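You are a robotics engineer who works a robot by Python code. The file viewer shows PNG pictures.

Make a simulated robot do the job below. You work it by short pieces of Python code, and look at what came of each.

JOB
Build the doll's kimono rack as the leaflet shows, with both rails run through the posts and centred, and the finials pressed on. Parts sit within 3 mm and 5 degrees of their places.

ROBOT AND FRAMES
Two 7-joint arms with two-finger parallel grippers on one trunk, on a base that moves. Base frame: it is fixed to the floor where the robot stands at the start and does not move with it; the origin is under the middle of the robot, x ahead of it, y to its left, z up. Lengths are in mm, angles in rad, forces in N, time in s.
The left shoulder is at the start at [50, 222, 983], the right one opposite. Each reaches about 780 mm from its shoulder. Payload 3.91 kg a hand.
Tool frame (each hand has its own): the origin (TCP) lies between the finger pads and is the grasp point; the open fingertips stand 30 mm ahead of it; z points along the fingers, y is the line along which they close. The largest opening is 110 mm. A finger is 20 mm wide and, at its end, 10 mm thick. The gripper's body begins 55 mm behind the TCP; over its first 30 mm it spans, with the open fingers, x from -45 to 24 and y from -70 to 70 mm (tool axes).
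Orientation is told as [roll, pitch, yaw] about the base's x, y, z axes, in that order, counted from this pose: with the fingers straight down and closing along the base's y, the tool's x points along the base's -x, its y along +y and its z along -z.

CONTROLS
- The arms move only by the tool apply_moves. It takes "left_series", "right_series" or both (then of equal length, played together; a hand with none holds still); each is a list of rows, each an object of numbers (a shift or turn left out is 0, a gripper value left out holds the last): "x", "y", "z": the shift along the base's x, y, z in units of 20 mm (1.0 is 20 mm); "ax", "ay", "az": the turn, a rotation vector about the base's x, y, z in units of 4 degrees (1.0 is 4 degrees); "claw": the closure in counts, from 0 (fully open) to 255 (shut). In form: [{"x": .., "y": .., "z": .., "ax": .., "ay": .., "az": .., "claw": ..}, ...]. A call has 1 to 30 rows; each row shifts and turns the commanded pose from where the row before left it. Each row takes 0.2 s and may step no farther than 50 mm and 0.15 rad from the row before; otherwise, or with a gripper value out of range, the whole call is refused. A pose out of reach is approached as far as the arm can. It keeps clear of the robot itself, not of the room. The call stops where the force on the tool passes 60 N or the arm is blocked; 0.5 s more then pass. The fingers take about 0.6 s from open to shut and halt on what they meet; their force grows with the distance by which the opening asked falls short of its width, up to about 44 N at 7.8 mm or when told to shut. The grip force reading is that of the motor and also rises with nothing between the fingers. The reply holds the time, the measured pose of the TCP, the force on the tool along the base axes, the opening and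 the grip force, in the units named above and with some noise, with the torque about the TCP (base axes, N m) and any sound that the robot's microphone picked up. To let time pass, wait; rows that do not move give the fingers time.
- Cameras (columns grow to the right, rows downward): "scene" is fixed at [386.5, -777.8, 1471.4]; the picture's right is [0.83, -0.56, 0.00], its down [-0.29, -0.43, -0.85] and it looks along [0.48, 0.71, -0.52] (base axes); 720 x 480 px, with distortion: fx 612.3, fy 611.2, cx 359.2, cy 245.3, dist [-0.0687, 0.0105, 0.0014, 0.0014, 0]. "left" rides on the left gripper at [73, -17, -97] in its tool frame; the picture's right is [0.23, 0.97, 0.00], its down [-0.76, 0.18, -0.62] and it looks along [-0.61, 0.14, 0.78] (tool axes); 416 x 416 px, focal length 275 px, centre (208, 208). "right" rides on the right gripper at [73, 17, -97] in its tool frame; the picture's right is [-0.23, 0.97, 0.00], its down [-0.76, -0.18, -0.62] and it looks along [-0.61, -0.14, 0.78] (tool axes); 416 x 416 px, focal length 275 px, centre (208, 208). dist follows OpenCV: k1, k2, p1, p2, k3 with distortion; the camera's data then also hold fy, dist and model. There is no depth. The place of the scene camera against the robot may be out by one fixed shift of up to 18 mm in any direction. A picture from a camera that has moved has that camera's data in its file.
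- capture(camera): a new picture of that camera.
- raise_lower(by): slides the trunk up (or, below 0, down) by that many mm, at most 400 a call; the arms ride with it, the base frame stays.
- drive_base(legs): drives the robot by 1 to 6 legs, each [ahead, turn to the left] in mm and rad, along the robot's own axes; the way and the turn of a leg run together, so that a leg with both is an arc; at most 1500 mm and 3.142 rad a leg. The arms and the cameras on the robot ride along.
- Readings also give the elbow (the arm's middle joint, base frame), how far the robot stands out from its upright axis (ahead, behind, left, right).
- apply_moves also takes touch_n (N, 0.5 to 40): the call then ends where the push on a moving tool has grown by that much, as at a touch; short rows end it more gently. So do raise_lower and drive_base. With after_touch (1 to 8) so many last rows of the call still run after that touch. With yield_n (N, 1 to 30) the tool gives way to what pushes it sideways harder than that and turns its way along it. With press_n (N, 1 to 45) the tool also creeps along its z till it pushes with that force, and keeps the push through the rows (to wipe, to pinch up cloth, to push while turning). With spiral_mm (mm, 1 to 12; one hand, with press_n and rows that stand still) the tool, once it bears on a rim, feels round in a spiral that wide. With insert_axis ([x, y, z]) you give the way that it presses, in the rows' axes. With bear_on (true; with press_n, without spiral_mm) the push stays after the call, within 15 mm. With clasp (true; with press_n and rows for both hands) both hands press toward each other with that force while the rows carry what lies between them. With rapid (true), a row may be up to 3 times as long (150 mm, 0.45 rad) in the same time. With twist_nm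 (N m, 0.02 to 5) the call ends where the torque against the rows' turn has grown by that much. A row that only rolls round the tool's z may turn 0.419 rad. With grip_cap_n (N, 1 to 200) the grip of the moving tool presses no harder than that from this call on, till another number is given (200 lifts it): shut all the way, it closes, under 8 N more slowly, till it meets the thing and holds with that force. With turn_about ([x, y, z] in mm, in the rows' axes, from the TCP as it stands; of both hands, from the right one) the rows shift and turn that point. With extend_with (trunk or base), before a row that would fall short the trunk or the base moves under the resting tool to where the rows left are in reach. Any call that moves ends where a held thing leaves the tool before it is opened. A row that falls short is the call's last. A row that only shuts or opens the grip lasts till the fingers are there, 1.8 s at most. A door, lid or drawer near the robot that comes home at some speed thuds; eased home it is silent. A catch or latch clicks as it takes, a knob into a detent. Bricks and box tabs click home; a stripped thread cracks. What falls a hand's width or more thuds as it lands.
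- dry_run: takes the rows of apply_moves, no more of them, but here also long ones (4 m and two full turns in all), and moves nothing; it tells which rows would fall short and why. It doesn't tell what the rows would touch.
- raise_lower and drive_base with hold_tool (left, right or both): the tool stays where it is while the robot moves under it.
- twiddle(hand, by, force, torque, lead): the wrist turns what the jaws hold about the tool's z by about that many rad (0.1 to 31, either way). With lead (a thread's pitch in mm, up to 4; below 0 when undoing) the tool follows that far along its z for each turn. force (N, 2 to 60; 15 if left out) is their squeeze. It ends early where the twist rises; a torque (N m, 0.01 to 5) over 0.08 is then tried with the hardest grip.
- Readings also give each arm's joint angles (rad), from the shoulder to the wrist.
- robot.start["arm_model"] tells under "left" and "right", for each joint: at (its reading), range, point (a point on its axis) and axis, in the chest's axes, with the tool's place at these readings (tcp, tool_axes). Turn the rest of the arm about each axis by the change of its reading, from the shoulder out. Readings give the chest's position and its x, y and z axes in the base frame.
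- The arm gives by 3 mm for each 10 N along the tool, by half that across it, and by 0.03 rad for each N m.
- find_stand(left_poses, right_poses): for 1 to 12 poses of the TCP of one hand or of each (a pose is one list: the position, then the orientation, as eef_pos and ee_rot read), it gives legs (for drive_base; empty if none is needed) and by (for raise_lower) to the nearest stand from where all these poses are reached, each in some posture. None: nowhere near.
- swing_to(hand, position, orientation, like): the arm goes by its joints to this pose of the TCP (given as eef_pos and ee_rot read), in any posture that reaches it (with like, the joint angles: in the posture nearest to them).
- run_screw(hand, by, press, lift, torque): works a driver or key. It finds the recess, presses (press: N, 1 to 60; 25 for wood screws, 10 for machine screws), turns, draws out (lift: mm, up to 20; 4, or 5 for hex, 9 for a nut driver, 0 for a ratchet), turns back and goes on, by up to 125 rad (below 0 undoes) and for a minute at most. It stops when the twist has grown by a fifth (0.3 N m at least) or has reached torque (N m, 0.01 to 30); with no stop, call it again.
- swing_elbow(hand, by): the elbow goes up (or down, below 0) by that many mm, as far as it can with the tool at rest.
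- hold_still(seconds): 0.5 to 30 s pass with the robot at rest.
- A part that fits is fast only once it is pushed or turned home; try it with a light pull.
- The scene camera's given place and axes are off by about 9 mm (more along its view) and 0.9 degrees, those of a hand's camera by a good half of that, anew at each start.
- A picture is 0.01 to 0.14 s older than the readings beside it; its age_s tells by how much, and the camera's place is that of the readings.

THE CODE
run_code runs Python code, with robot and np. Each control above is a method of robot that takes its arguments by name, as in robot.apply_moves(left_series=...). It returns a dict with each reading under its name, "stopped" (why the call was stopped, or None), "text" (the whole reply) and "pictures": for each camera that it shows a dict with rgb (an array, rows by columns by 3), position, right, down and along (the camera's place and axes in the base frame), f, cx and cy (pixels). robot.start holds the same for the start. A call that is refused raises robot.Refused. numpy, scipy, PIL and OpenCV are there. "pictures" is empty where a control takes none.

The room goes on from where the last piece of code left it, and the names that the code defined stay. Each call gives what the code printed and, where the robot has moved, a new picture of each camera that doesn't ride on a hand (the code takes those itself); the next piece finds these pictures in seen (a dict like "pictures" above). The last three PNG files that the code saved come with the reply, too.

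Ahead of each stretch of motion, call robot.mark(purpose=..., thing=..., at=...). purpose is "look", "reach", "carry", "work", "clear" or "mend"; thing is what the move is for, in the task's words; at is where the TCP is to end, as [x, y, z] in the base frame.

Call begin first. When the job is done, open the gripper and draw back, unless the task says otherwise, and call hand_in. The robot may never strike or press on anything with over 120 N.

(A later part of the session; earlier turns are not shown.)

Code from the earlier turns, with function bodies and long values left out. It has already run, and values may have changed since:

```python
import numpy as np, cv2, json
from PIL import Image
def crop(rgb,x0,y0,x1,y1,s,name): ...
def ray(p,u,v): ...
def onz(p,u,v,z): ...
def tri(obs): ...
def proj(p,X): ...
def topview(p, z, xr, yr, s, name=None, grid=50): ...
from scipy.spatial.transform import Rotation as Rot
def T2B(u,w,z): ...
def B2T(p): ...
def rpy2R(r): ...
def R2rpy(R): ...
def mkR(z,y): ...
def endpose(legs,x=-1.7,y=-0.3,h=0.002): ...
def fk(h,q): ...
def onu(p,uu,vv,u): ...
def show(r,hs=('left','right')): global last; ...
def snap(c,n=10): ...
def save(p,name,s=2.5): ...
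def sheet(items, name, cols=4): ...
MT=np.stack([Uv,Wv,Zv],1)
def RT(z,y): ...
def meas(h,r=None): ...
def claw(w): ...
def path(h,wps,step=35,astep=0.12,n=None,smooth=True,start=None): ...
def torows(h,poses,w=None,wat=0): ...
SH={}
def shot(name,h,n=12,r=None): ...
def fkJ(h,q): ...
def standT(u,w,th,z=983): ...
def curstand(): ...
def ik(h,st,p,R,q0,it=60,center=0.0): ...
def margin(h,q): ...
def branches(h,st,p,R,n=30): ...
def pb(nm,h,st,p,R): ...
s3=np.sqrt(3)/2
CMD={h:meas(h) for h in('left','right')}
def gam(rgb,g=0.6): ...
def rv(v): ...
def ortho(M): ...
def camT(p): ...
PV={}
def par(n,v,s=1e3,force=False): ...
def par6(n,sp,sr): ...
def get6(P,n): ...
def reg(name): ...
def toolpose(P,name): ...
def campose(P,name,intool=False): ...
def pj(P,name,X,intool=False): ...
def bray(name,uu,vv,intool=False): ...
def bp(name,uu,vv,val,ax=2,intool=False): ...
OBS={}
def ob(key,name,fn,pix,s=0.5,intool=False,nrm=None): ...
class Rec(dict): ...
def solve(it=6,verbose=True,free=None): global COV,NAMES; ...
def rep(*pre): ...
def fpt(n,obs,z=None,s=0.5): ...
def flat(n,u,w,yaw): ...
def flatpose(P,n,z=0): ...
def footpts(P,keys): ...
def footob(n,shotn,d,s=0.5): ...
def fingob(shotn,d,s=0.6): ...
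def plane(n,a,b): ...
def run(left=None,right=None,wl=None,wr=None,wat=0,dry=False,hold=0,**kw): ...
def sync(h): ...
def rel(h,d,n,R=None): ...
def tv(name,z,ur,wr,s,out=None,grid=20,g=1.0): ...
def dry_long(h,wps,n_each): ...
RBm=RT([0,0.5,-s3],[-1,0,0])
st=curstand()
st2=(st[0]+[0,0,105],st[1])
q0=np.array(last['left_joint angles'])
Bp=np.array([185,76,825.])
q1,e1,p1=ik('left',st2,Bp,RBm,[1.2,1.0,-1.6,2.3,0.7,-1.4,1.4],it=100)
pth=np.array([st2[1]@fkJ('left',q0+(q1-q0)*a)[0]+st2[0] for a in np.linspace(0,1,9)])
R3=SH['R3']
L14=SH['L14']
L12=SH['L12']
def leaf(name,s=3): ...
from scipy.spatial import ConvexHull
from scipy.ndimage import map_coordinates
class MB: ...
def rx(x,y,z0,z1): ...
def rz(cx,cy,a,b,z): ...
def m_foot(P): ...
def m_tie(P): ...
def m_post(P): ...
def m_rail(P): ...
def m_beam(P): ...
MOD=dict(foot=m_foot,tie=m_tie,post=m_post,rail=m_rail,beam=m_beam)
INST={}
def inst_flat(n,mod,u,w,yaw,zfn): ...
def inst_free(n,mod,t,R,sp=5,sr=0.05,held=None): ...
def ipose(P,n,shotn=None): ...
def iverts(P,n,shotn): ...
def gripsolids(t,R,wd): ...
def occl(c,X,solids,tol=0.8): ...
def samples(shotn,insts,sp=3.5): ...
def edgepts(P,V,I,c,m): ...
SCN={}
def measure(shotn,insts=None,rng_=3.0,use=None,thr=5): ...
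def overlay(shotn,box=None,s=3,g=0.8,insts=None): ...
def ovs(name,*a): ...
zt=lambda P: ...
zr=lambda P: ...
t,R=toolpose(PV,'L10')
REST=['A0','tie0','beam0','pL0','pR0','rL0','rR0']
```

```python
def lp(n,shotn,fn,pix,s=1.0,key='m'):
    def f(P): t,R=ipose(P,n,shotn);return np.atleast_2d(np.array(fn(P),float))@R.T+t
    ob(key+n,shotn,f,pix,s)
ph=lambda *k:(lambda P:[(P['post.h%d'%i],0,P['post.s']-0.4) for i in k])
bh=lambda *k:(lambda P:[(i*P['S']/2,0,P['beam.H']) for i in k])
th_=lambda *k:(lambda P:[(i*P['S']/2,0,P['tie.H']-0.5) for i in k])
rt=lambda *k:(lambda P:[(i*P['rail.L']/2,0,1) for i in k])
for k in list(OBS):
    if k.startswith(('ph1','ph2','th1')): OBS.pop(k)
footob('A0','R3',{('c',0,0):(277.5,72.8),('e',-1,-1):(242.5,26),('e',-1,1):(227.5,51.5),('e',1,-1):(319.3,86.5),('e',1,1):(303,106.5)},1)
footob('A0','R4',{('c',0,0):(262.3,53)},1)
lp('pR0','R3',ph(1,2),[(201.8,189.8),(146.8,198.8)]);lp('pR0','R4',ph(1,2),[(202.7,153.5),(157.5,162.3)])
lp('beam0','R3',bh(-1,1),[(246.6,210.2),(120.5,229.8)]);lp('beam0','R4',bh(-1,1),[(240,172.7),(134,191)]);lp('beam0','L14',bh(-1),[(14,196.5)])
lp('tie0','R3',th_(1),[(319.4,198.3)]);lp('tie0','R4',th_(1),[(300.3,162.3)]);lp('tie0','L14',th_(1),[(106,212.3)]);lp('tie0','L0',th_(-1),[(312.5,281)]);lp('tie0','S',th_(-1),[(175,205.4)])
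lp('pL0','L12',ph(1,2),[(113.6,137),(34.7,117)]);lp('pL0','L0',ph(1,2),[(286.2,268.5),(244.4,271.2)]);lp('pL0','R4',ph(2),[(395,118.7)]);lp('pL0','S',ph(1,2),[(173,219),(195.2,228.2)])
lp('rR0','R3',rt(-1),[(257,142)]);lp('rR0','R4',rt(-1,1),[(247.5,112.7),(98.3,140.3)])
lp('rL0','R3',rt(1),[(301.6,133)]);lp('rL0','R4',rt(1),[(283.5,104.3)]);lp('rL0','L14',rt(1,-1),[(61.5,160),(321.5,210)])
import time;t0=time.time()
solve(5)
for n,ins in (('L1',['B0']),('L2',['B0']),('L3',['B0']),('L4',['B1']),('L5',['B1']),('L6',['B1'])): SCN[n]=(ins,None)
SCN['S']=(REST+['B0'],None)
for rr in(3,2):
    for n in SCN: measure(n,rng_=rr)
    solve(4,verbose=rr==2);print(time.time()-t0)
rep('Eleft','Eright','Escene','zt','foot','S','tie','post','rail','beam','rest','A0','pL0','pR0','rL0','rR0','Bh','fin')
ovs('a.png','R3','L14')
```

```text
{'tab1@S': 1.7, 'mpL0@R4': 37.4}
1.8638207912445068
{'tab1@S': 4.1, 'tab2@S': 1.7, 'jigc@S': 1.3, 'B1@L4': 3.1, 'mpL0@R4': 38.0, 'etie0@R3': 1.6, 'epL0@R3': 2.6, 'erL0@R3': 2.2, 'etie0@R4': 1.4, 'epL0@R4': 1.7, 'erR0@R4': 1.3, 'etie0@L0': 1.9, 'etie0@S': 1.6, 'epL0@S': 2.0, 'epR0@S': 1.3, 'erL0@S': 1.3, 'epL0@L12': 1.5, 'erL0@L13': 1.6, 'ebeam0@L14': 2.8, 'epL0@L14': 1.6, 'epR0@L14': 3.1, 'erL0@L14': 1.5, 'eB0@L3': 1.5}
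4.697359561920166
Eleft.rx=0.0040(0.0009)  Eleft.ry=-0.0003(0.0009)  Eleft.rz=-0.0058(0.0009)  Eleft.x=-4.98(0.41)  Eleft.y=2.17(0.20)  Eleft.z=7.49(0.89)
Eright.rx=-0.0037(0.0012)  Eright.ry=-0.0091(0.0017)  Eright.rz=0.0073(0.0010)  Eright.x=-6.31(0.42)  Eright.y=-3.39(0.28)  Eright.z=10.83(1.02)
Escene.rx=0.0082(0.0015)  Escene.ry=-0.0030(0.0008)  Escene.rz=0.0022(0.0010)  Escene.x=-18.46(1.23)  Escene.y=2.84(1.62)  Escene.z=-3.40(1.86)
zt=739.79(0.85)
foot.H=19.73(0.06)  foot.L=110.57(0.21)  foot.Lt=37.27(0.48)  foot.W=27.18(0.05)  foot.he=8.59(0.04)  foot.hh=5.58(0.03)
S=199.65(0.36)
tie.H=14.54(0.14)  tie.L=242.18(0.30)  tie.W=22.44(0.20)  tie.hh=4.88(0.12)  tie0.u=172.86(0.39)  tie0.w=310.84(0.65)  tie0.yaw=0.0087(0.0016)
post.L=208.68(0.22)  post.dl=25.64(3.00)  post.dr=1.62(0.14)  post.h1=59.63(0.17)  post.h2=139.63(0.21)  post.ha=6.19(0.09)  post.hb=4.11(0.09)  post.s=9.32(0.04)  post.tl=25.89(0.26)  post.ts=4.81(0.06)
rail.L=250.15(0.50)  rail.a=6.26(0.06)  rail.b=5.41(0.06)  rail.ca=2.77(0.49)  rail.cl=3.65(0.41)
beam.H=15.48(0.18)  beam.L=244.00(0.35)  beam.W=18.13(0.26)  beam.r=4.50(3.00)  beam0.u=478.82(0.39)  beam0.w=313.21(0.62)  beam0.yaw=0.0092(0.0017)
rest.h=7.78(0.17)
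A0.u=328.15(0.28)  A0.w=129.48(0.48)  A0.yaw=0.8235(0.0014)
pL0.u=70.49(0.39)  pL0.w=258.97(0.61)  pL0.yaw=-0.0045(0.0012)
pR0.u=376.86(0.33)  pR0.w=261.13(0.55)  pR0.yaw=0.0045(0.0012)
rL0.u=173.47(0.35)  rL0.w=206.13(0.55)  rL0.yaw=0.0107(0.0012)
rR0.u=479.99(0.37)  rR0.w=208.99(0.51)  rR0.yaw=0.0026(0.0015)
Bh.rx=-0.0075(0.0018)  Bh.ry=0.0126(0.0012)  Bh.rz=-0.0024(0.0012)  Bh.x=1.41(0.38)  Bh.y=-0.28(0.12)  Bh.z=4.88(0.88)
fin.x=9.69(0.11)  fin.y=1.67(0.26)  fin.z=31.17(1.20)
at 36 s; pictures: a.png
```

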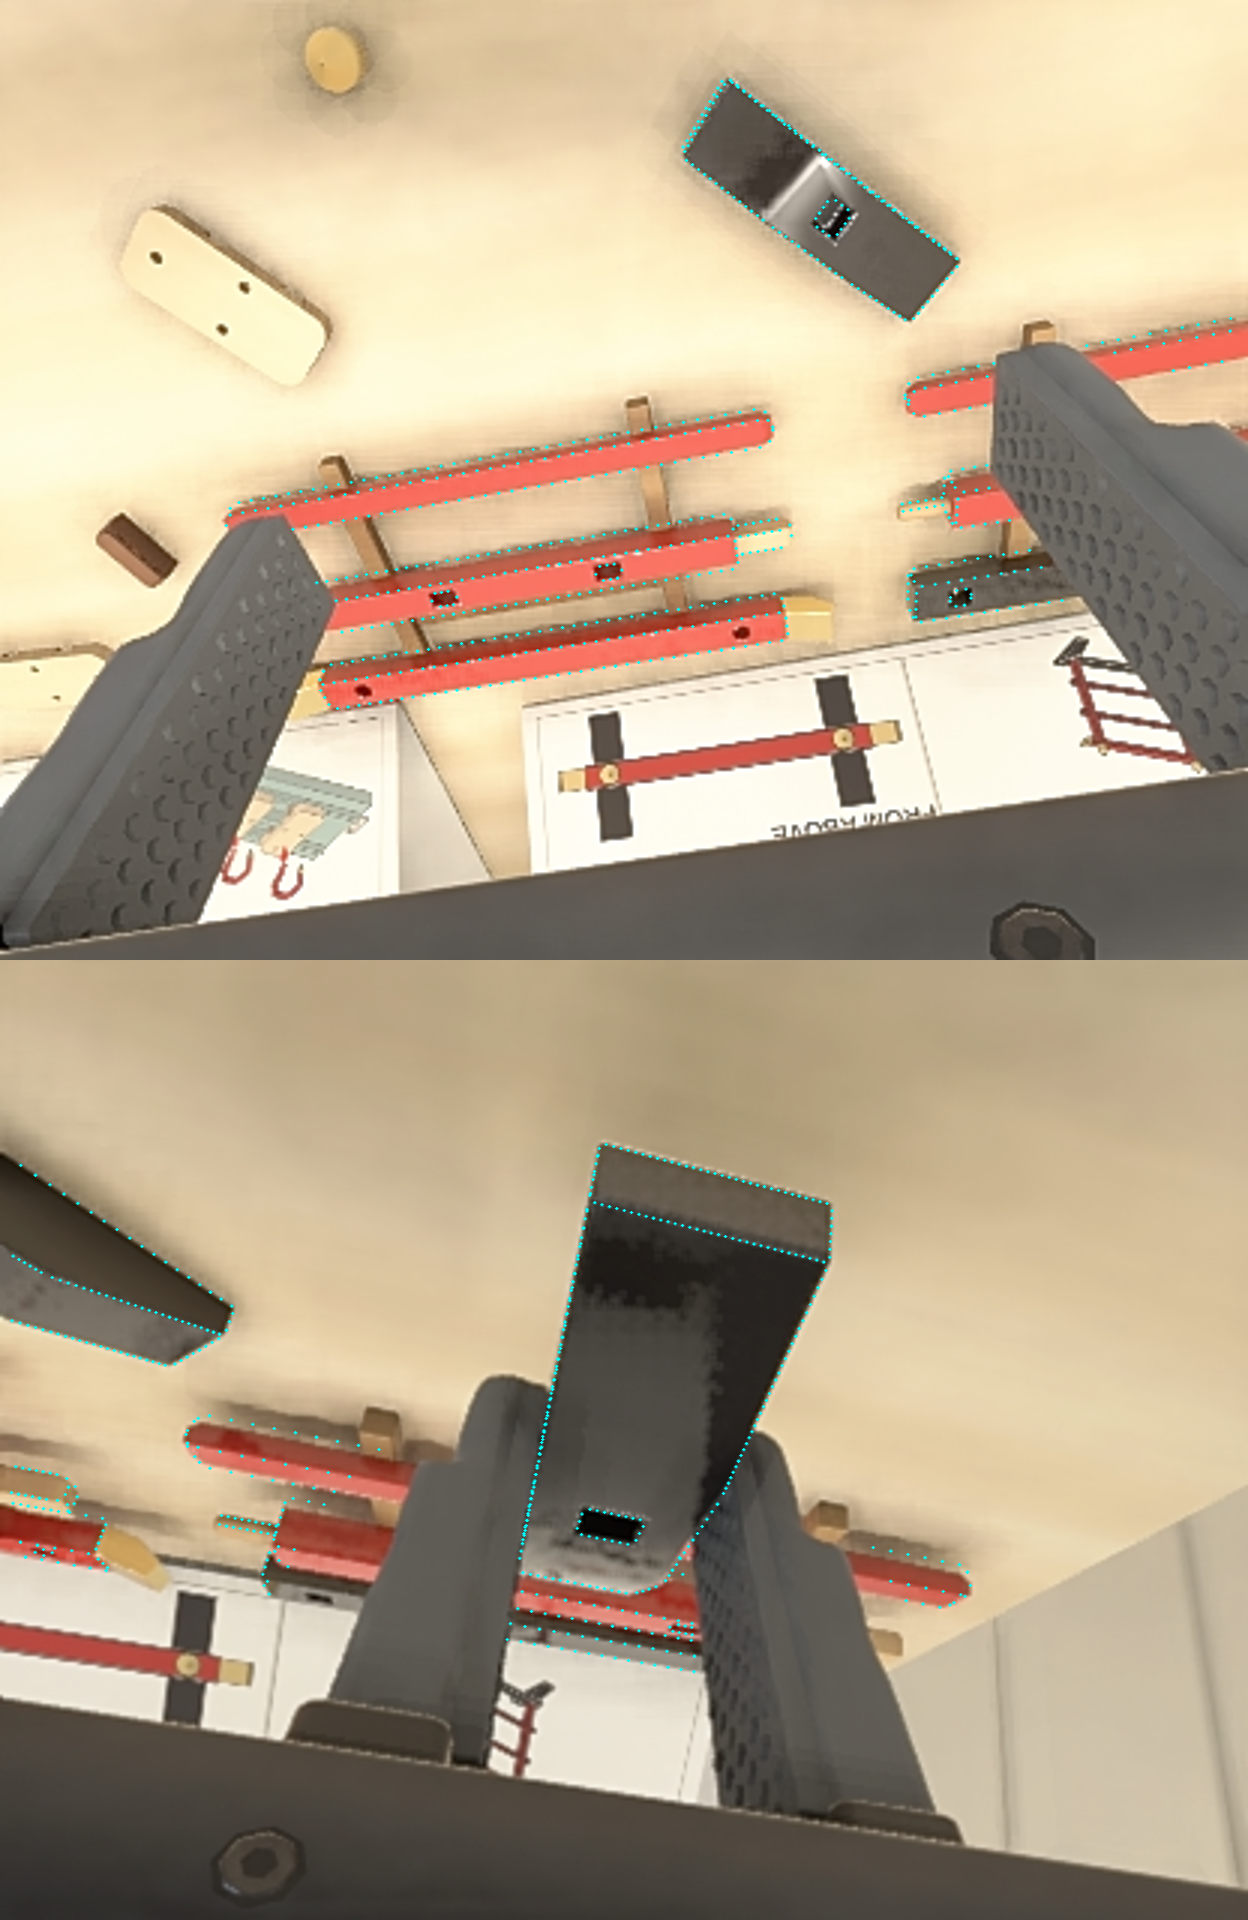

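```python
lp('pL0','R4',ph(1),[(395,118.7)])
par('fin.z',30,0.5,force=True)
for k in list(OBS):
    if k.startswith('e') and not k.startswith(('eA0','eB')): OBS.pop(k)
for n,v in {'rest.h':10,'rail.b':4,'rail.a':6,'post.s':9,'tie.H':12,'beam.H':14,'post.dr':3.5,'rail.ca':1.8,'rail.cl':3.5}.items(): par(n,v,0.05,force=True)
solve(4)
ovs('a.png',('L14',(0,140,150,230),8),('L12',(0,40,190,170),6),('R3',(180,110,340,220),7))
rep('Eleft','Eright','zt','tie0','pL0','pR0','rL0','rR0','beam0')
```

```text
{'tab1@S': 3.7, 'tab2@S': 1.6, 'B1@L4': 3.1, 'eB0@L3': 1.5}
Eleft.rx=0.0048(0.0014)  Eleft.ry=0.0003(0.0010)  Eleft.rz=-0.0067(0.0013)  Eleft.x=-5.39(0.34)  Eleft.y=2.23(0.25)  Eleft.z=6.75(0.66)
Eright.rx=-0.0029(0.0021)  Eright.ry=-0.0082(0.0023)  Eright.rz=0.0074(0.0019)  Eright.x=-6.89(0.43)  Eright.y=-3.30(0.41)  Eright.z=10.38(0.68)
zt=740.69(0.53)
tie0.u=172.90(1.04)  tie0.w=310.91(1.58)  tie0.yaw=0.0052(0.0133)
pL0.u=69.90(2.27)  pL0.w=258.13(2.21)  pL0.yaw=-0.0060(0.0211)
pR0.u=376.17(2.36)  pR0.w=258.53(2.51)  pR0.yaw=0.0115(0.0223)
rL0.u=174.58(0.90)  rL0.w=204.15(1.26)  rL0.yaw=0.0227(0.0092)
rR0.u=479.28(1.13)  rR0.w=208.66(1.28)  rR0.yaw=-0.0022(0.0083)
beam0.u=478.38(1.06)  beam0.w=311.83(1.40)  beam0.yaw=0.0103(0.0099)
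at 36 s; pictures: none, as the robot has not moved
```

View /workdir/runs/start0/a.png

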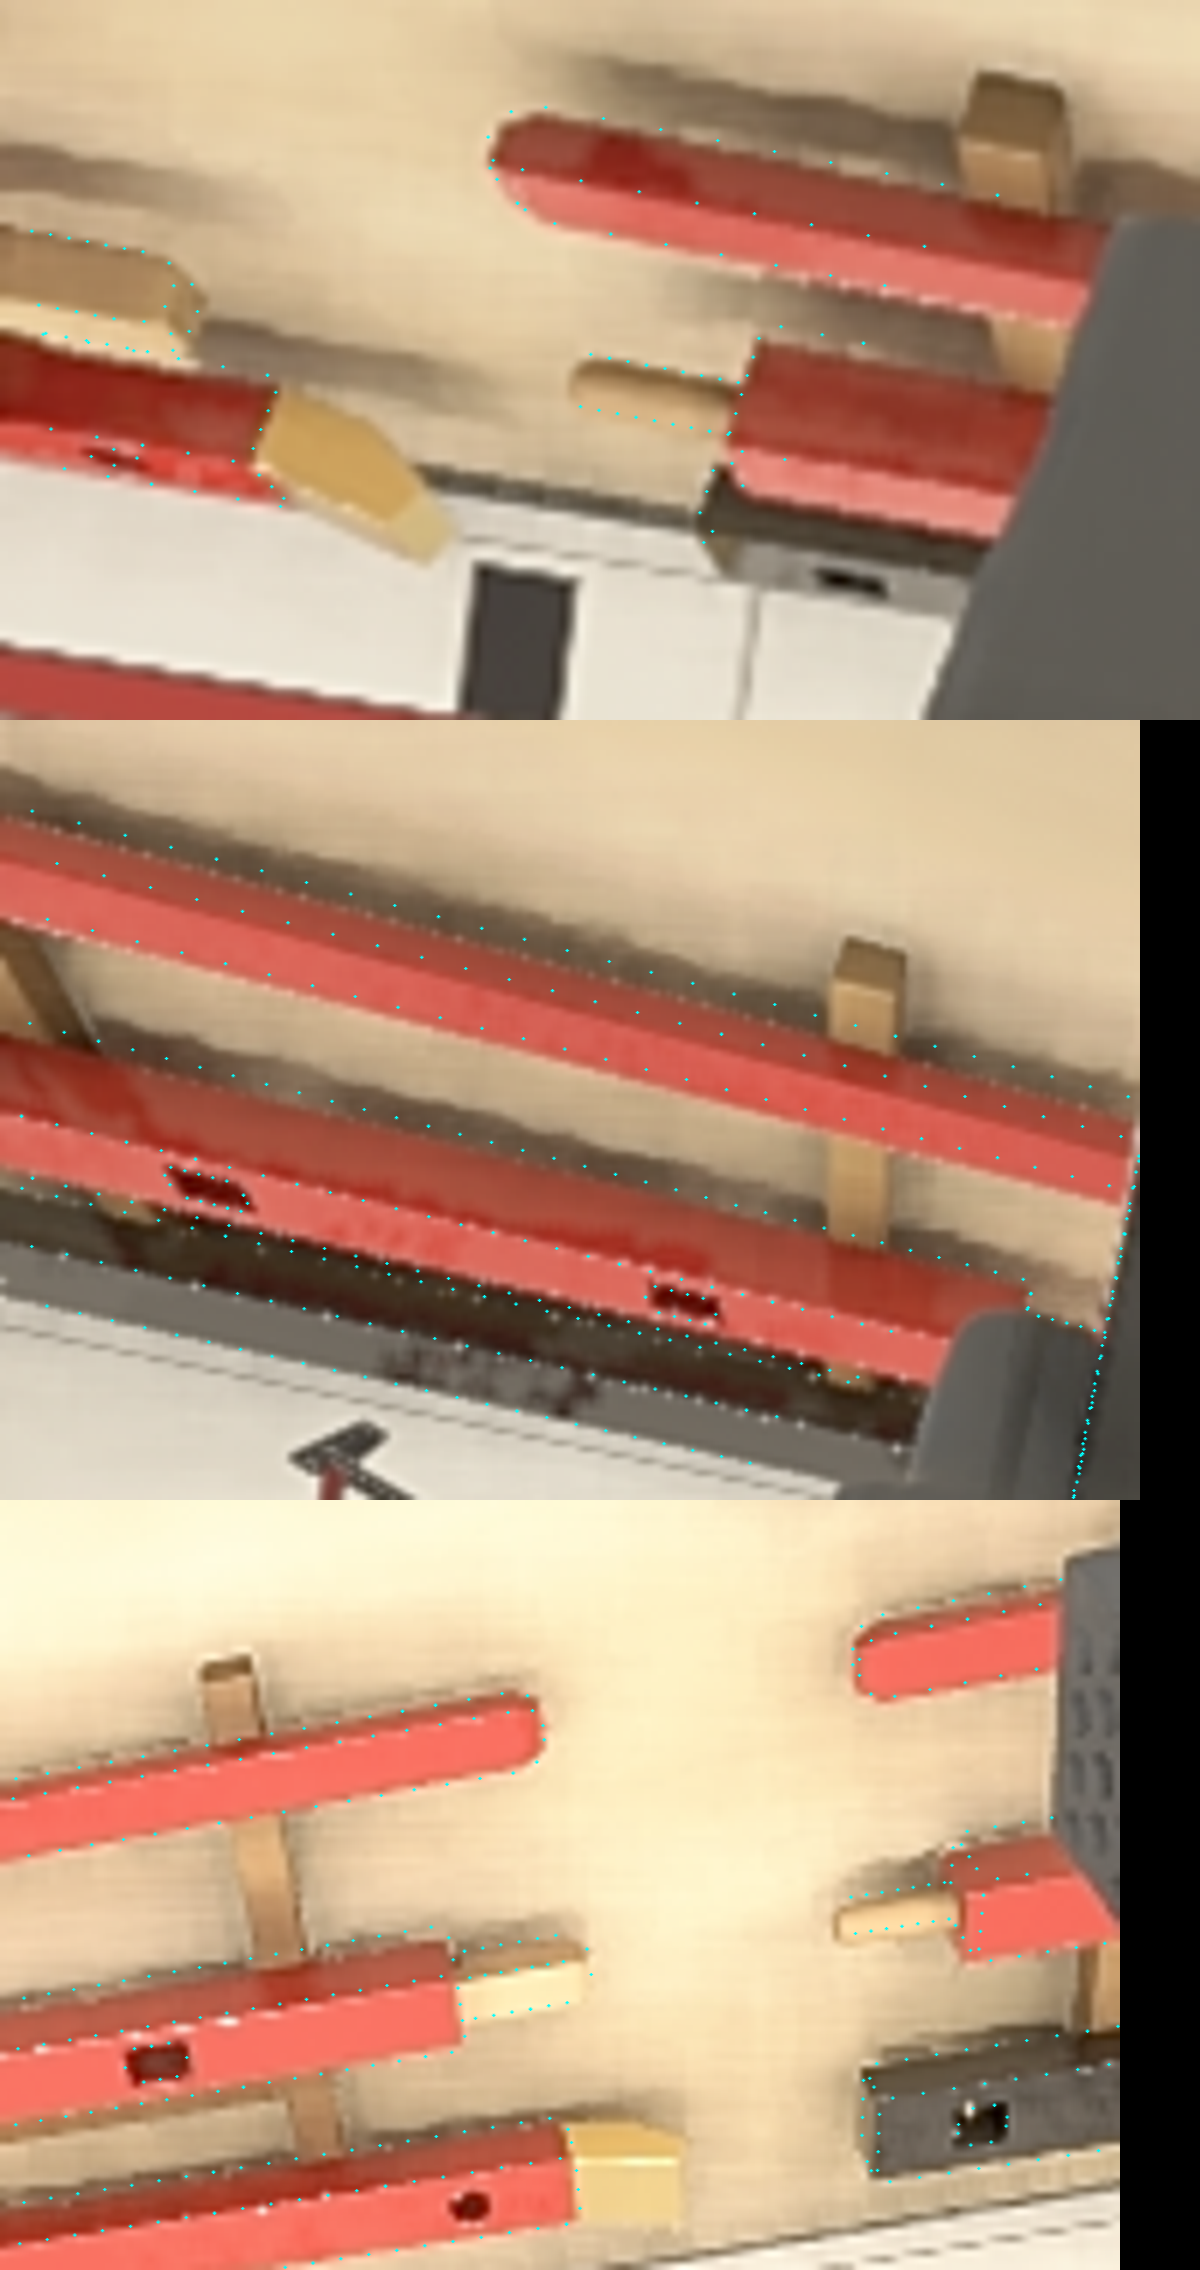

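```python
def feat(p,kind):
    k='g'+kind
    if k not in p:
        f=np.clip(p['f32'],0,255).astype(np.float32)
        if kind=='red': f=np.stack([1.3*(f[...,0]-1.17*f[...,1]),0.35*f[...,0],0.25*f[...,1]],-1)
        else: f=255*(f/255)**0.85
        p[k]=cv2.GaussianBlur(f.astype(np.float32),(0,0),0.6)
    return p[k]
def measure(shotn,insts=None,rng_=3.0,use=None,thr=5):
    if insts is not None: SCN[shotn]=(insts,use)
    insts,use=SCN[shotn];p=SH[shotn];sm=samples(shotn,insts)
    alluv=np.concatenate([v[1] for v in sm.values()]);alln=np.concatenate([v[2] for v in sm.values()]);p['marks']=[]
    for n in insts: OBS.pop('e'+n+'@'+shotn,None)
    for n,(I,uv,nr) in sm.items():
        if (use and n not in use) or not len(I): continue
        mod=INST[n][0];ss=np.arange(-rng_-0.75,rng_+0.76,0.25);tg=np.stack([nr[:,1],-nr[:,0]],1)
        def gr(g):
            prof=0
            for o in(-1,0,1):
                Q=uv[:,None,:]+ss[None,:,None]*nr[:,None,:]+o*tg[:,None,:]
                prof=prof+np.stack([cv2.remap(g[:,:,ch].copy(),Q[...,0].astype(np.float32),Q[...,1].astype(np.float32),cv2.INTER_CUBIC,borderMode=cv2.BORDER_REPLICATE) for ch in range(3)],-1)/3
            return np.linalg.norm(prof[:,4:]-prof[:,:-4],axis=2)
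        G=gr(feat(p,'red' if mod in('post','rail','beam') else 'all'))
        if mod=='post':
            V=np.array(m_post(PV).V);xm=(V[I[:,0].astype(int),0]+V[I[:,1].astype(int),0])/2;wood=(xm<-0.5)|(xm>PV['post.L']+0.5);G[wood]=gr(feat(p,'all'))[wood]
        s2=ss[2:-2];Gw=G*np.exp(-0.5*(s2/(1.2*rng_))**2)
        pk=np.zeros_like(G,bool);pk[:,1:-1]=(G[:,1:-1]>=G[:,:-2])&(G[:,1:-1]>G[:,2:]);k=np.clip(np.argmax(Gw*pk,1),1,G.shape[1]-2);r_=np.arange(len(k))
        b=G[r_,k];wgt=np.clip(G-0.7*b[:,None],0,None)*(np.abs(s2[None]-s2[k][:,None])<1.1);off=(wgt*s2).sum(1)/np.maximum(wgt.sum(1),1e-6)
        D=alluv[None]-uv[:,None];dn=np.abs((D*nr[:,None]).sum(2));dt=np.abs((D*tg[:,None]).sum(2));parl=np.abs(nr@alln.T)>0.8
        ok=pk[r_,k]&(b>thr)&~((dn>0.35)&(dn<2.4)&(dt<5)&parl).any(1)
        if ok.sum()<3: continue
        I2=I[ok];pix=uv[ok]+off[ok,None]*nr[ok];cnt=np.array([(I2[:,3]==e).sum() for e in I2[:,3]]);sg=0.3*np.sqrt(np.maximum(cnt/4,1))*np.sqrt(1+(12/b[ok])**2)
        def fn(P,n=n,I2=I2):
            V,m=iverts(P,n,shotn);return edgepts(P,V,I2,campose(P,shotn)[0],m)
        ob('e'+n,shotn,fn,pix,sg,nrm=nr[ok]);p['marks'].append(pix)
def m_post(P):
    m=MB();L,s_,tl,ts,dl,dr,h1,h2,ha,hb=[P['post.'+k] for k in('L','s','tl','ts','dl','dr','h1','h2','ha','hb')]
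    m.loft([rx(0,s_,-s_,s_),rx(L,s_,-s_,s_)]);m.loft([rx(-tl,ts-1.2,-ts+1.2,ts-1.2),rx(-tl+2.5,ts,-ts,ts),rx(0,ts,-ts,ts)],re=[True,False,False])
    an=np.arange(12)*np.pi/6;m.cyl=[(m.ring([(L+1,0,0),(L+dl-2,0,0)],False),'post.dr')]
    m.loft([[(x,r*np.cos(a),r*np.sin(a)) for a in an] for x,r in((L,dr-0.3),(L+dl,dr-0.8))],re=[False,False],le=False)
    for x in(h1,h2):
        for sz in(-1,1): m.ring(rz(x,0,ha,hb,sz*(s_-0.1)))
    return m
def m_tie(P):
    m=MB();L,W,H,hh=[P['tie.'+k] for k in('L','W','H','hh')];m.loft([rx(-L/2,W/2,0,H),rx(L/2,W/2,0,H)])
    for sx in(-1,1): m.ring(rz(sx*P['S']/2,0,hh,hh,H-0.1))
    return m
MOD.update(post=m_post,tie=m_tie)
def occl(c,X,solids):
    d=X-c;L=np.linalg.norm(d,axis=1);d=d/L[:,None];hit=np.zeros(len(X),bool)
    for eq in solids:
        n,o=eq[:,:3],eq[:,3]+0.15;den=d@n.T;num=-(n@c+o)[None,:]
        with np.errstate(divide='ignore',invalid='ignore'): t=num/den
        t0=np.where(den<0,t,0).max(1);t1=np.minimum(np.where(den>0,t,1e9).min(1),L-1.0)
        hit|=t1-t0>0.05
    return hit
for n,v in {'rest.h':11,'rail.b':4,'rail.a':6,'post.s':9,'tie.H':12,'beam.H':14,'post.dr':3.5,'rail.ca':1.8,'rail.cl':3.5}.items(): par(n,v,0.7,force=True)
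par('post.L',210,3,force=True)
for n in('pL0','pR0','rL0','rR0','tie0','beam0'): par(n+'.yaw',0.006,0.01,force=True)
PV['rL0.w']=206;PV['pL0.w']=259.5;PV['pR0.w']=261
def refine(names,rs=(3,2),it=3):
    for i,rr in enumerate(rs):
        for n in names: measure(n,rng_=rr)
        solve(it,verbose=i==len(rs)-1)
refine(list(SCN),(3.5,2.5,2))
rep('Eleft','Eright','Escene','zt','foot','S','tie','post','rail','beam','rest','A0','pL0','pR0','rL0','rR0','Bh','fin')
ovs('b.png',('L14',(0,140,150,230),8),('L12',(0,40,190,170),6))
```

```text
{'tab1@S': 3.6, 'tab1@R1': 1.5, 'tab2@S': 1.7, 'B1@L4': 3.2, 'etie0@R3': 1.8, 'erR0@L0': 1.5, 'epL0@S': 1.3, 'eB0@L3': 1.6}
Eleft.rx=0.0050(0.0009)  Eleft.ry=0.0006(0.0009)  Eleft.rz=-0.0076(0.0009)  Eleft.x=-5.32(0.30)  Eleft.y=2.18(0.20)  Eleft.z=6.63(0.56)
Eright.rx=-0.0035(0.0012)  Eright.ry=-0.0090(0.0017)  Eright.rz=0.0067(0.0010)  Eright.x=-6.59(0.34)  Eright.y=-3.42(0.28)  Eright.z=10.15(0.60)
Escene.rx=0.0063(0.0015)  Escene.ry=-0.0026(0.0009)  Escene.rz=0.0036(0.0010)  Escene.x=-17.43(1.28)  Escene.y=5.38(1.62)  Escene.z=-1.87(1.67)
zt=740.62(0.48)
foot.H=19.70(0.06)  foot.L=110.51(0.22)  foot.Lt=37.32(0.51)  foot.W=27.11(0.06)  foot.he=8.58(0.05)  foot.hh=5.60(0.03)
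S=199.66(0.37)
tie.H=11.41(0.13)  tie.L=241.99(0.37)  tie.W=22.45(0.20)  tie.hh=4.92(0.12)  tie0.u=172.84(0.41)  tie0.w=311.03(0.66)  tie0.yaw=0.0073(0.0016)
post.L=209.55(0.25)  post.dl=26.03(3.00)  post.dr=3.09(0.09)  post.h1=59.62(0.18)  post.h2=139.64(0.22)  post.ha=6.25(0.10)  post.hb=4.60(3.00)  post.s=7.74(0.04)  post.tl=26.04(0.31)  post.ts=4.78(0.06)
rail.L=249.81(0.42)  rail.a=6.35(0.06)  rail.b=3.09(0.06)  rail.ca=1.39(0.43)  rail.cl=3.58(0.70)
beam.H=12.41(0.20)  beam.L=243.43(0.38)  beam.W=17.77(0.27)  beam.r=4.50(3.00)  beam0.u=478.75(0.41)  beam0.w=313.77(0.63)  beam0.yaw=0.0087(0.0017)
rest.h=10.48(0.17)
A0.u=328.23(0.29)  A0.w=129.63(0.49)  A0.yaw=0.8237(0.0015)
pL0.u=70.39(0.40)  pL0.w=257.84(0.62)  pL0.yaw=0.0103(0.0011)
pR0.u=376.63(0.35)  pR0.w=260.58(0.57)  pR0.yaw=0.0105(0.0012)
rL0.u=173.66(0.36)  rL0.w=207.43(0.56)  rL0.yaw=0.0091(0.0013)
rR0.u=479.81(0.44)  rR0.w=209.96(0.53)  rR0.yaw=0.0068(0.0019)
Bh.rx=-0.0086(0.0019)  Bh.ry=0.0134(0.0013)  Bh.rz=-0.0048(0.0012)  Bh.x=1.26(0.30)  Bh.y=-0.23(0.12)  Bh.z=3.95(0.58)
fin.x=9.65(0.11)  fin.y=1.50(0.21)  fin.z=30.04(0.46)
at 36 s; pictures: b.png
```

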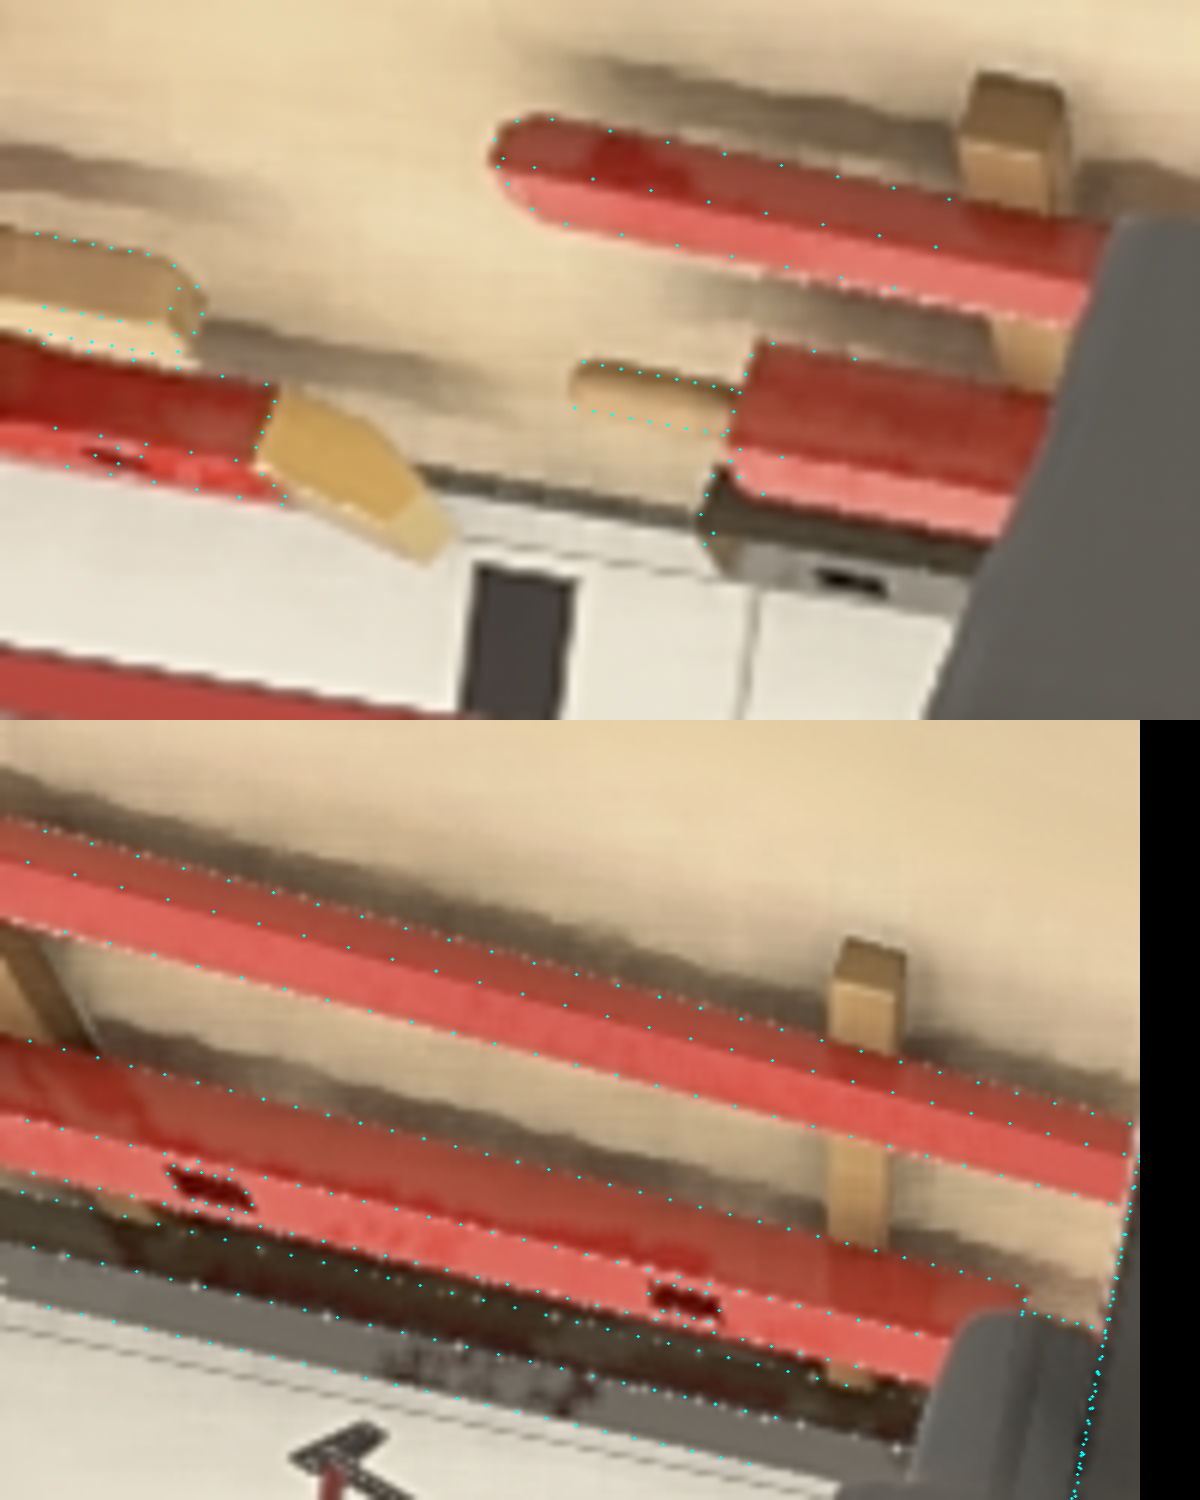

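```python
inst_flat('B2','foot',1077,477,0,zt);inst_flat('B3','foot',1078.8,477,0,zt)
SCN['L9']=(['B2'],None);SCN['L10']=(['B3'],None)
OBS.pop('B1@L4');OBS.pop('tab1@S')
refine(['L9','L10'],(4,2.5,2));rep('Eleft','zt','B2','B3','Bh')
def Rtilt(yaw,tilt):  # default pose, yawed left, leaning forward
    return rv([0,0,yaw])@RT([0,np.sin(tilt),-np.cos(tilt)],[-1,0,0])
def dryseq(h,wps):
    ps=[];ends=[]
    for w in wps: ps+=path(h,[w],n=w[2] if len(w)>2 else 2,smooth=False,start=ps[-1] if ps else None);ends.append(len(ps))
    t=robot.dry_run(**{h+'_series':torows(h,ps)})['text'];print(ends,t);return t
RA=Rtilt(PV['A0.yaw'],np.radians(20));gA=np.array([PV['A0.u'],PV['A0.w'],775.5])-10*np.array([-np.sin(PV['A0.yaw']),np.cos(PV['A0.yaw']),0])
RPp=RT([-.5,0,-s3],[0,1,0]);RPr=RT([-s3,0,-.5],[0,-1,0])
dryseq('right',[(gA-70*RA[:,2],RA),(gA,RA),([385,80,776],Rtilt(0,np.radians(20))),([410,200,850],RPp,3),([409,260,774],RPp),([450,200,950],RPp)])
st=curstand();ms=standT(374,-252,0,1089)
pb('R post pick','right',ms,[409,260,774],RPp);pb('R post place','right',ms,[400,90,805],RPr)
c5,s5=np.cos(np.radians(50)),np.sin(np.radians(50))
pb('R rail pick','right',ms,[615,210,771],RT([-c5,0,-s5],[0,-1,0]))
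pb('R rail start','right',ms,[660,75,912],RT([-c5,s5,0],[0,0,-1]));pb('R rail end','right',ms,[420,75,912],RT([-c5,s5,0],[0,0,-1]))
pb('R beam pick +w','right',ms,[479,314,774],RT([0,0,-1],[0,1,0]));pb('R beam pick -w','right',ms,[479,314,774],RT([0,0,-1],[0,-1,0]))
```

```text
{'tab2@S': 2.7, 'tab2@R1': 1.7, 'mrL0@L14': 1.3, 'etie0@R3': 1.8, 'erR0@L0': 1.5, 'epL0@S': 1.3, 'eB0@L3': 1.6, 'eB3@L10': 1.4}
Eleft.rx=0.0040(0.0009)  Eleft.ry=-0.0034(0.0008)  Eleft.rz=-0.0080(0.0009)  Eleft.x=-5.11(0.30)  Eleft.y=2.03(0.19)  Eleft.z=7.64(0.56)
zt=740.27(0.47)
B2.u=1078.31(0.52)  B2.w=479.13(0.70)  B2.yaw=0.0051(0.0019)
B3.u=1079.44(0.52)  B3.w=479.09(0.70)  B3.yaw=-0.0020(0.0019)
Bh.rx=-0.0095(0.0019)  Bh.ry=0.0080(0.0012)  Bh.rz=-0.0049(0.0012)  Bh.x=0.95(0.30)  Bh.y=-0.20(0.12)  Bh.z=4.84(0.57)
[2, 4, 6, 9, 11, 13] every row is in reach
R post pick
    ('N', '+', -1) 0.84 [1.27, 0.44, -1.59, 1.27, -1.39, 0.98, -0.87] [ 704.   63. 1006.]
    ('N', '-', -1) 0.73 [0.99, 0.38, -1.11, 1.27, 1.39, -1.25, 2.27] [690.  39. 941.]
R post place
    ('N', '+', -1) 0.36 [1.51, 0.77, -2.2, 2.0, -0.13, 0.19, 1.22] [ 792.   21. 1064.]
    ('N', '-', -1) 0.51 [0.93, 0.89, -1.5, 2.0, 1.84, -0.5, -0.96] [814. -38. 969.]
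R rail pick
    ('N', '+', -1) 0.93 [1.22, 1.01, -1.64, 1.43, -0.95, 0.99, 1.66] [ 837.  -37. 1027.]
    ('N', '-', -1) 0.83 [1.02, 1.0, -1.35, 1.43, 2.03, -1.08, -1.42] [ 836.  -48. 1000.]
R rail start
    ('F', '+', -1) 0.26 [0.9, 1.8, -1.8, 2.25, 0.96, 0.75, -1.51] [ 890. -244. 1116.]
    ('F', '-', -1) 0.26 [0.74, 1.8, -1.66, 2.25, -2.14, -0.79, 1.6] [ 891. -235. 1123.]
    ('N', '+', 1) 0.26 [-0.45, 0.17, 0.7, 2.25, -1.3, 1.16, 0.42] [ 660. -316.  821.]
    ('N', '-', 1) 0.26 [-0.38, 0.09, 0.75, 2.25, 1.78, -1.28, -2.69] [ 635. -297.  809.]
R rail end
    ('F', '+', 1) 0.01 [2.95, 2.46, 2.44, 2.48, 2.69, 0.4, 2.36] [ 774. -232.  851.]
    ('N', '+', -1) 0.03 [-0.54, 0.06, -0.28, 2.48, -2.31, 0.59, 0.73] [ 609. -337.  823.]
    ('N', '-', -1) 0.03 [0.83, 0.95, -1.77, 2.48, -0.98, -0.94, 0.13] [827. -66. 958.]
R beam pick +w
    ('N', '+', -1) 0.63 [1.34, 0.23, -1.59, 0.91, -1.7, 1.38, -0.88] [ 645.   85. 1022.]
    ('N', '+', 1) 0.03 [0.9, -0.38, 0.29, 0.91, 2.67, 1.75, -1.56] [492.  28. 929.]
    ('N', '-', -1) 0.63 [1.36, 0.23, -1.63, 0.91, 1.47, -1.36, 2.27] [ 644.   86. 1026.]
R beam pick -w
    ('N', '+', -1) 0.63 [1.4, 0.22, -1.72, 0.91, -1.59, 1.32, 2.27] [ 643.   88. 1036.]
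    ('N', '+', 1) 0.02 [0.9, -0.38, 0.29, 0.91, 2.67, 1.75, 1.58] [492.  28. 930.]
    ('N', '-', -1) 0.63 [1.39, 0.23, -1.69, 0.91, 1.53, -1.33, -0.87] [ 644.   87. 1033.]
at 36 s; pictures: scene
```

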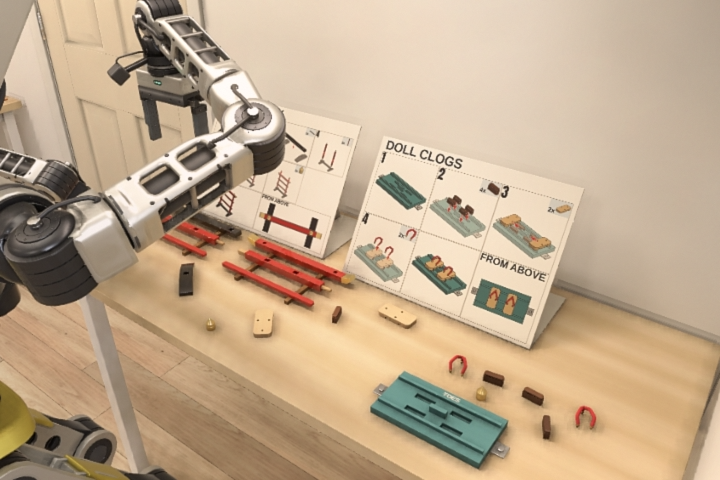

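```python
def toolfor(n,t,R):
    a,A=INST[n][1](PV);Rt=np.array(R)@A.T;return np.array(t,float)-Rt@a,Rt
tB,RBp=toolfor('Bh',[185,90,PV['zt']+0.3],np.eye(3));print(tB,np.round(RBp,3).tolist())
# keep the pitch that the hand had at the grasp
Rg=toolpose(PV,'L10')[1];print(np.round(Rot.from_matrix(RBp@Rg.T).as_rotvec(),4).tolist(),toolpose(PV,'L10')[0])
RBp=rv([-0.5*Rot.from_matrix(RBp@Rg.T).as_rotvec()[0],0,0])@RBp
robot.mark(purpose='carry',thing='first foot of the kimono rack',at=list(map(float,T2B(*tB))))
pl=path('left',[(tB+[0,0,8],RBp)],n=5);pl+=path('left',[(tB+[0,0,0.4],RBp)],n=4,start=pl[-1],smooth=False)
pr=path('right',[(gA-75*RA[:,2]+[8,0,0],RA)],n=9)
run(left=pl,right=pr,wr=60)
save(shot('L15','left'),'a.png',2);reg('L15');save(shot('R6','right'),'b.png',2);reg('R6')
```

```text
[184.7  71.  774.9] [[-0.005, -1.0, 0.018], [-0.864, 0.013, 0.504], [-0.504, -0.013, -0.864]]
[0.0058, -0.006, -0.0089] [1079.1  459.8  774.8]
t 38.3 stopped: None
left T [183.7  71.8 775. ] z [0.019, 0.498, -0.867] y [-1.0, 0.016, -0.013] F [ 0.1  0.6 -0.9] Tq [-0.0, -0.01, 0.02] w 27.1 g 44.3 
   elbow [ -87.7 -107.9  991. ] q [1.025, 0.969, -1.602, 2.307, 0.496, -1.316, 1.428]
right T [361.6 106.1 845.3] z [-0.251, 0.235, -0.939] y [-0.681, -0.733, -0.002] F [-0.2  0.7  0.5] Tq [0.01, -0.01, -0.01] w 59.9 g 0.1 
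   elbow [ 694.7   48.2 1055.8] q [1.456, 0.464, -1.667, 1.997, -1.984, 1.236, -2.314]
  * left joints allow a turn about the tool's z of [5.061, -2.967]
  * right joints allow a turn about the tool's z of [6.109, -0.698]
   err left [-1.   0.8 -0.3] [-4.2  0.3 -3.4]
   err right [-0.7 -0.4 -0.7] [ 2.7  0.1 -1. ]
at 38 s; pictures: scene, a.png, b.png
```

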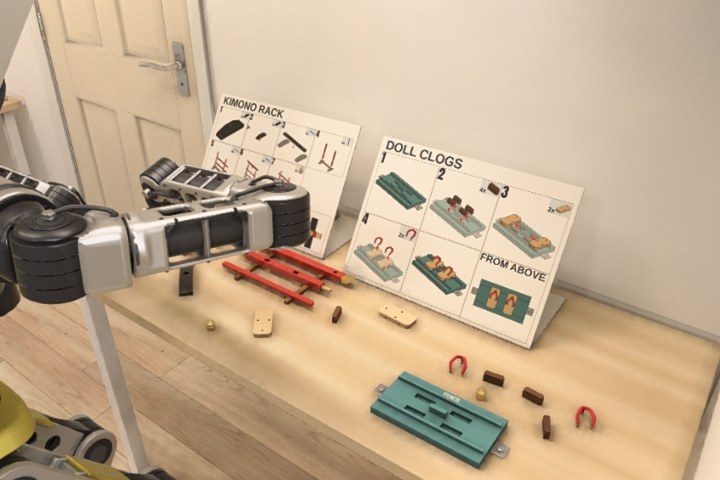

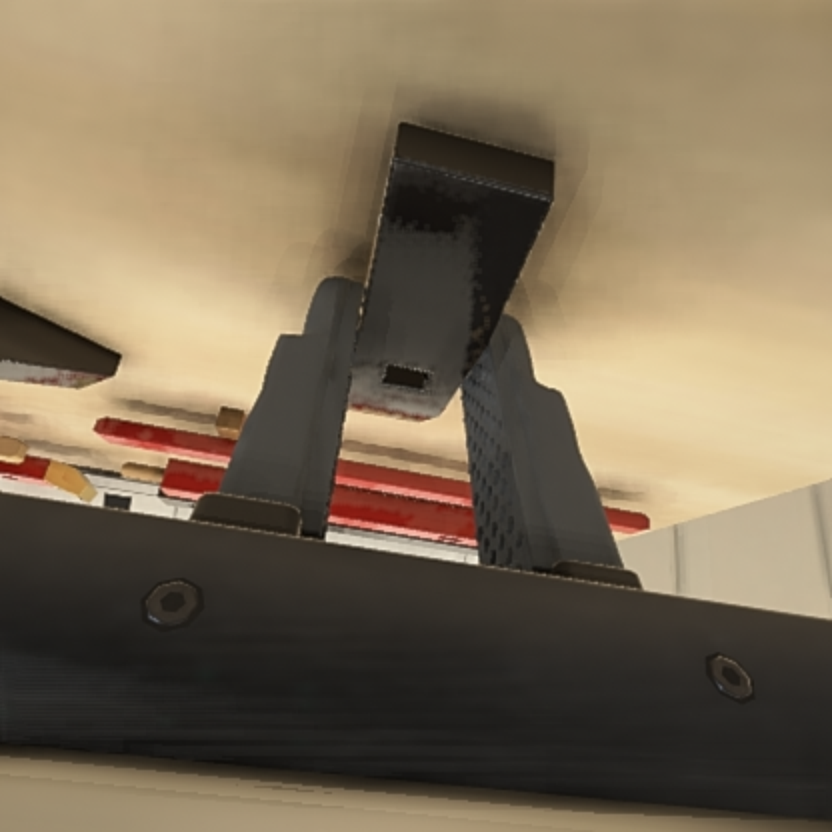

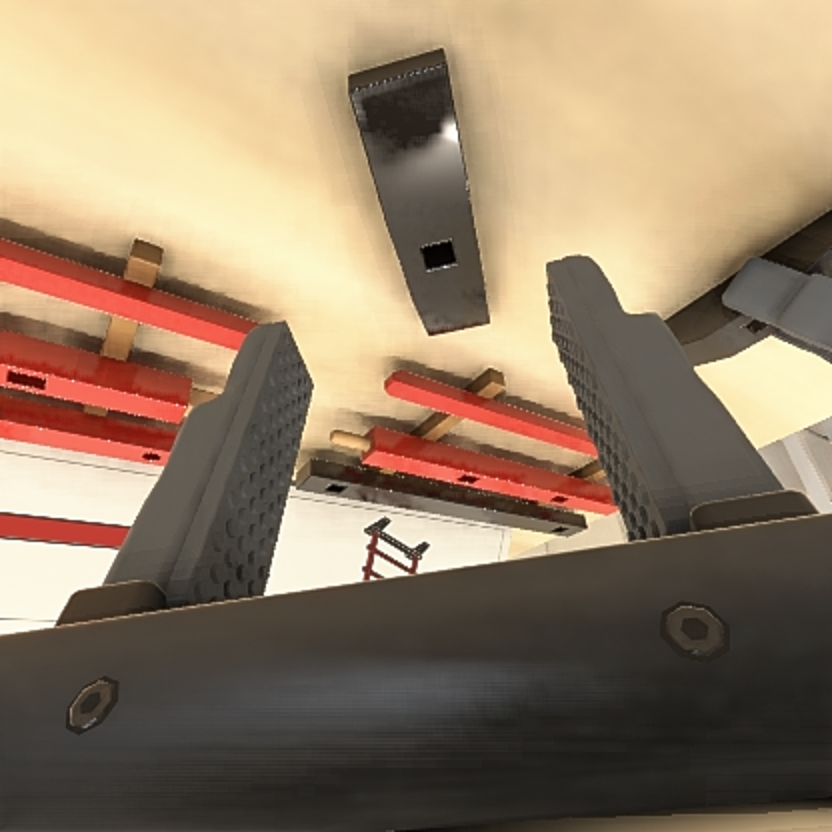

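```python
SH['R6']['other']='L15'
SCN['R6']=(REST+['Bh'],None);SCN['L15']=(REST+['Bh'],None)
fingob('R6',{(1,-1):(142.7,160),(-1,-1):(156.3,192),(1,1):(272.7,130.5)},1)
refine(['R6','L15'],(3,2));rep('Eleft','Eright','zt','A0','rail','post')
RA=Rtilt(PV['A0.yaw'],np.radians(20));gA=np.array([PV['A0.u'],PV['A0.w'],775.5])-10*np.array([-np.sin(PV['A0.yaw']),np.cos(PV['A0.yaw']),0])
robot.mark(purpose='clear',thing='first foot of the kimono rack',at=list(map(float,T2B(150,110,880))))
run(left=rel('left',[0,0,0],1),wl=52)
shot('L16','left');reg('L16')
def Rside(tilt,sy=1):  # closing along w; leaning by tilt so that the fingers point to +u
    return RT([np.sin(tilt),0,-np.cos(tilt)],[0,sy,0])
RT_=Rside(np.radians(15))
p,R=CMD['left']
pl=path('left',[(p+[0,-3,32],R),([140,105,875],RT_)],n=15)
pr=path('right',[(gA-25*RA[:,2],RA),(gA,RA)],n=8)
robot.mark(purpose='reach',thing='second foot of the kimono rack',at=list(map(float,T2B(*gA))))
t=run(left=pl,right=pr,dry=True)
if 'fall short' not in t:
    run(left=pl,right=pr)
    save(shot('L17','left'),'a.png',2);reg('L17');save(shot('R7','right'),'b.png',2);reg('R7')
```

```text
{'tab2@S': 3.1, 'tab2@R1': 1.9, 'etie0@R3': 1.8, 'erL0@R3': 1.4, 'erR0@L0': 1.7, 'epL0@S': 1.3, 'eB0@L3': 1.7, 'eB3@L10': 1.4, 'etie0@L15': 2.0, 'ebeam0@L15': 1.7, 'epL0@L15': 2.0}
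Eleft.rx=0.0035(0.0008)  Eleft.ry=-0.0023(0.0007)  Eleft.rz=-0.0083(0.0008)  Eleft.x=-5.45(0.27)  Eleft.y=1.99(0.18)  Eleft.z=7.81(0.50)
Eright.rx=-0.0020(0.0009)  Eright.ry=-0.0126(0.0010)  Eright.rz=0.0061(0.0009)  Eright.x=-6.37(0.28)  Eright.y=-3.32(0.22)  Eright.z=11.00(0.53)
zt=740.31(0.43)
A0.u=327.80(0.24)  A0.w=130.87(0.38)  A0.yaw=0.8258(0.0012)
rail.L=249.84(0.41)  rail.a=6.20(0.05)  rail.b=3.43(0.04)  rail.ca=1.55(0.40)  rail.cl=3.17(0.50)
post.L=209.91(0.23)  post.dl=26.01(3.00)  post.dr=3.33(0.07)  post.h1=59.67(0.15)  post.h2=139.68(0.21)  post.ha=6.27(0.08)  post.hb=4.60(3.00)  post.s=7.76(0.03)  post.tl=26.23(0.24)  post.ts=4.77(0.06)
t 38.9 stopped: None
left T [183.7  71.9 775. ] z [0.019, 0.498, -0.867] y [-1.0, 0.016, -0.013] F [-0.2  0.4 -0.4] Tq [-0.0, -0.01, -0.04] w 51.9 g 0.0 
   elbow [ -87.7 -107.9  991. ] q [1.025, 0.969, -1.602, 2.307, 0.496, -1.316, 1.428]
  * left_mean force [-0.12, -0.01, -0.02]
  * right_mean force [0.21, -0.1, -0.2]
  * left joints allow a turn about the tool's z of [5.061, -2.967]
   err left [-1.   0.9 -0.3] [-4.2  0.3 -3.4]
dry 15 rows: every row is in reach
t 42.3 stopped: None
left T [140.2 105.6 875.2] z [0.26, -0.002, -0.966] y [0.001, 1.0, -0.002] F [-0.9  0.2  0. ] Tq [0.01, 0.02, 0.02] w 51.9 g 0.0 
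   elbow [-107.1 -103.4 1075.3] q [1.478, 1.066, -1.56, 1.943, 1.686, -1.332, -0.77]
right T [333.6 121.  775.4] z [-0.251, 0.235, -0.939] y [-0.681, -0.733, -0.002] F [-0.5  0.3  0.2] Tq [0.02, -0.01, -0.02] w 59.9 g 0.0 
   elbow [ 660.6   53.  1021. ] q [1.337, 0.342, -1.761, 1.789, -2.107, 1.11, -2.332]
  * left joints allow a turn about the tool's z of [2.094, -3.665]
  * right joints allow a turn about the tool's z of [6.109, -1.047]
   err left [0.2 0.6 0.2] [-1.9 -1.2 -0.7]
   err right [-1.6 -3.1 -0.1] [ 2.7  0.1 -3.4]
at 42 s; pictures: scene, a.png, b.png
```

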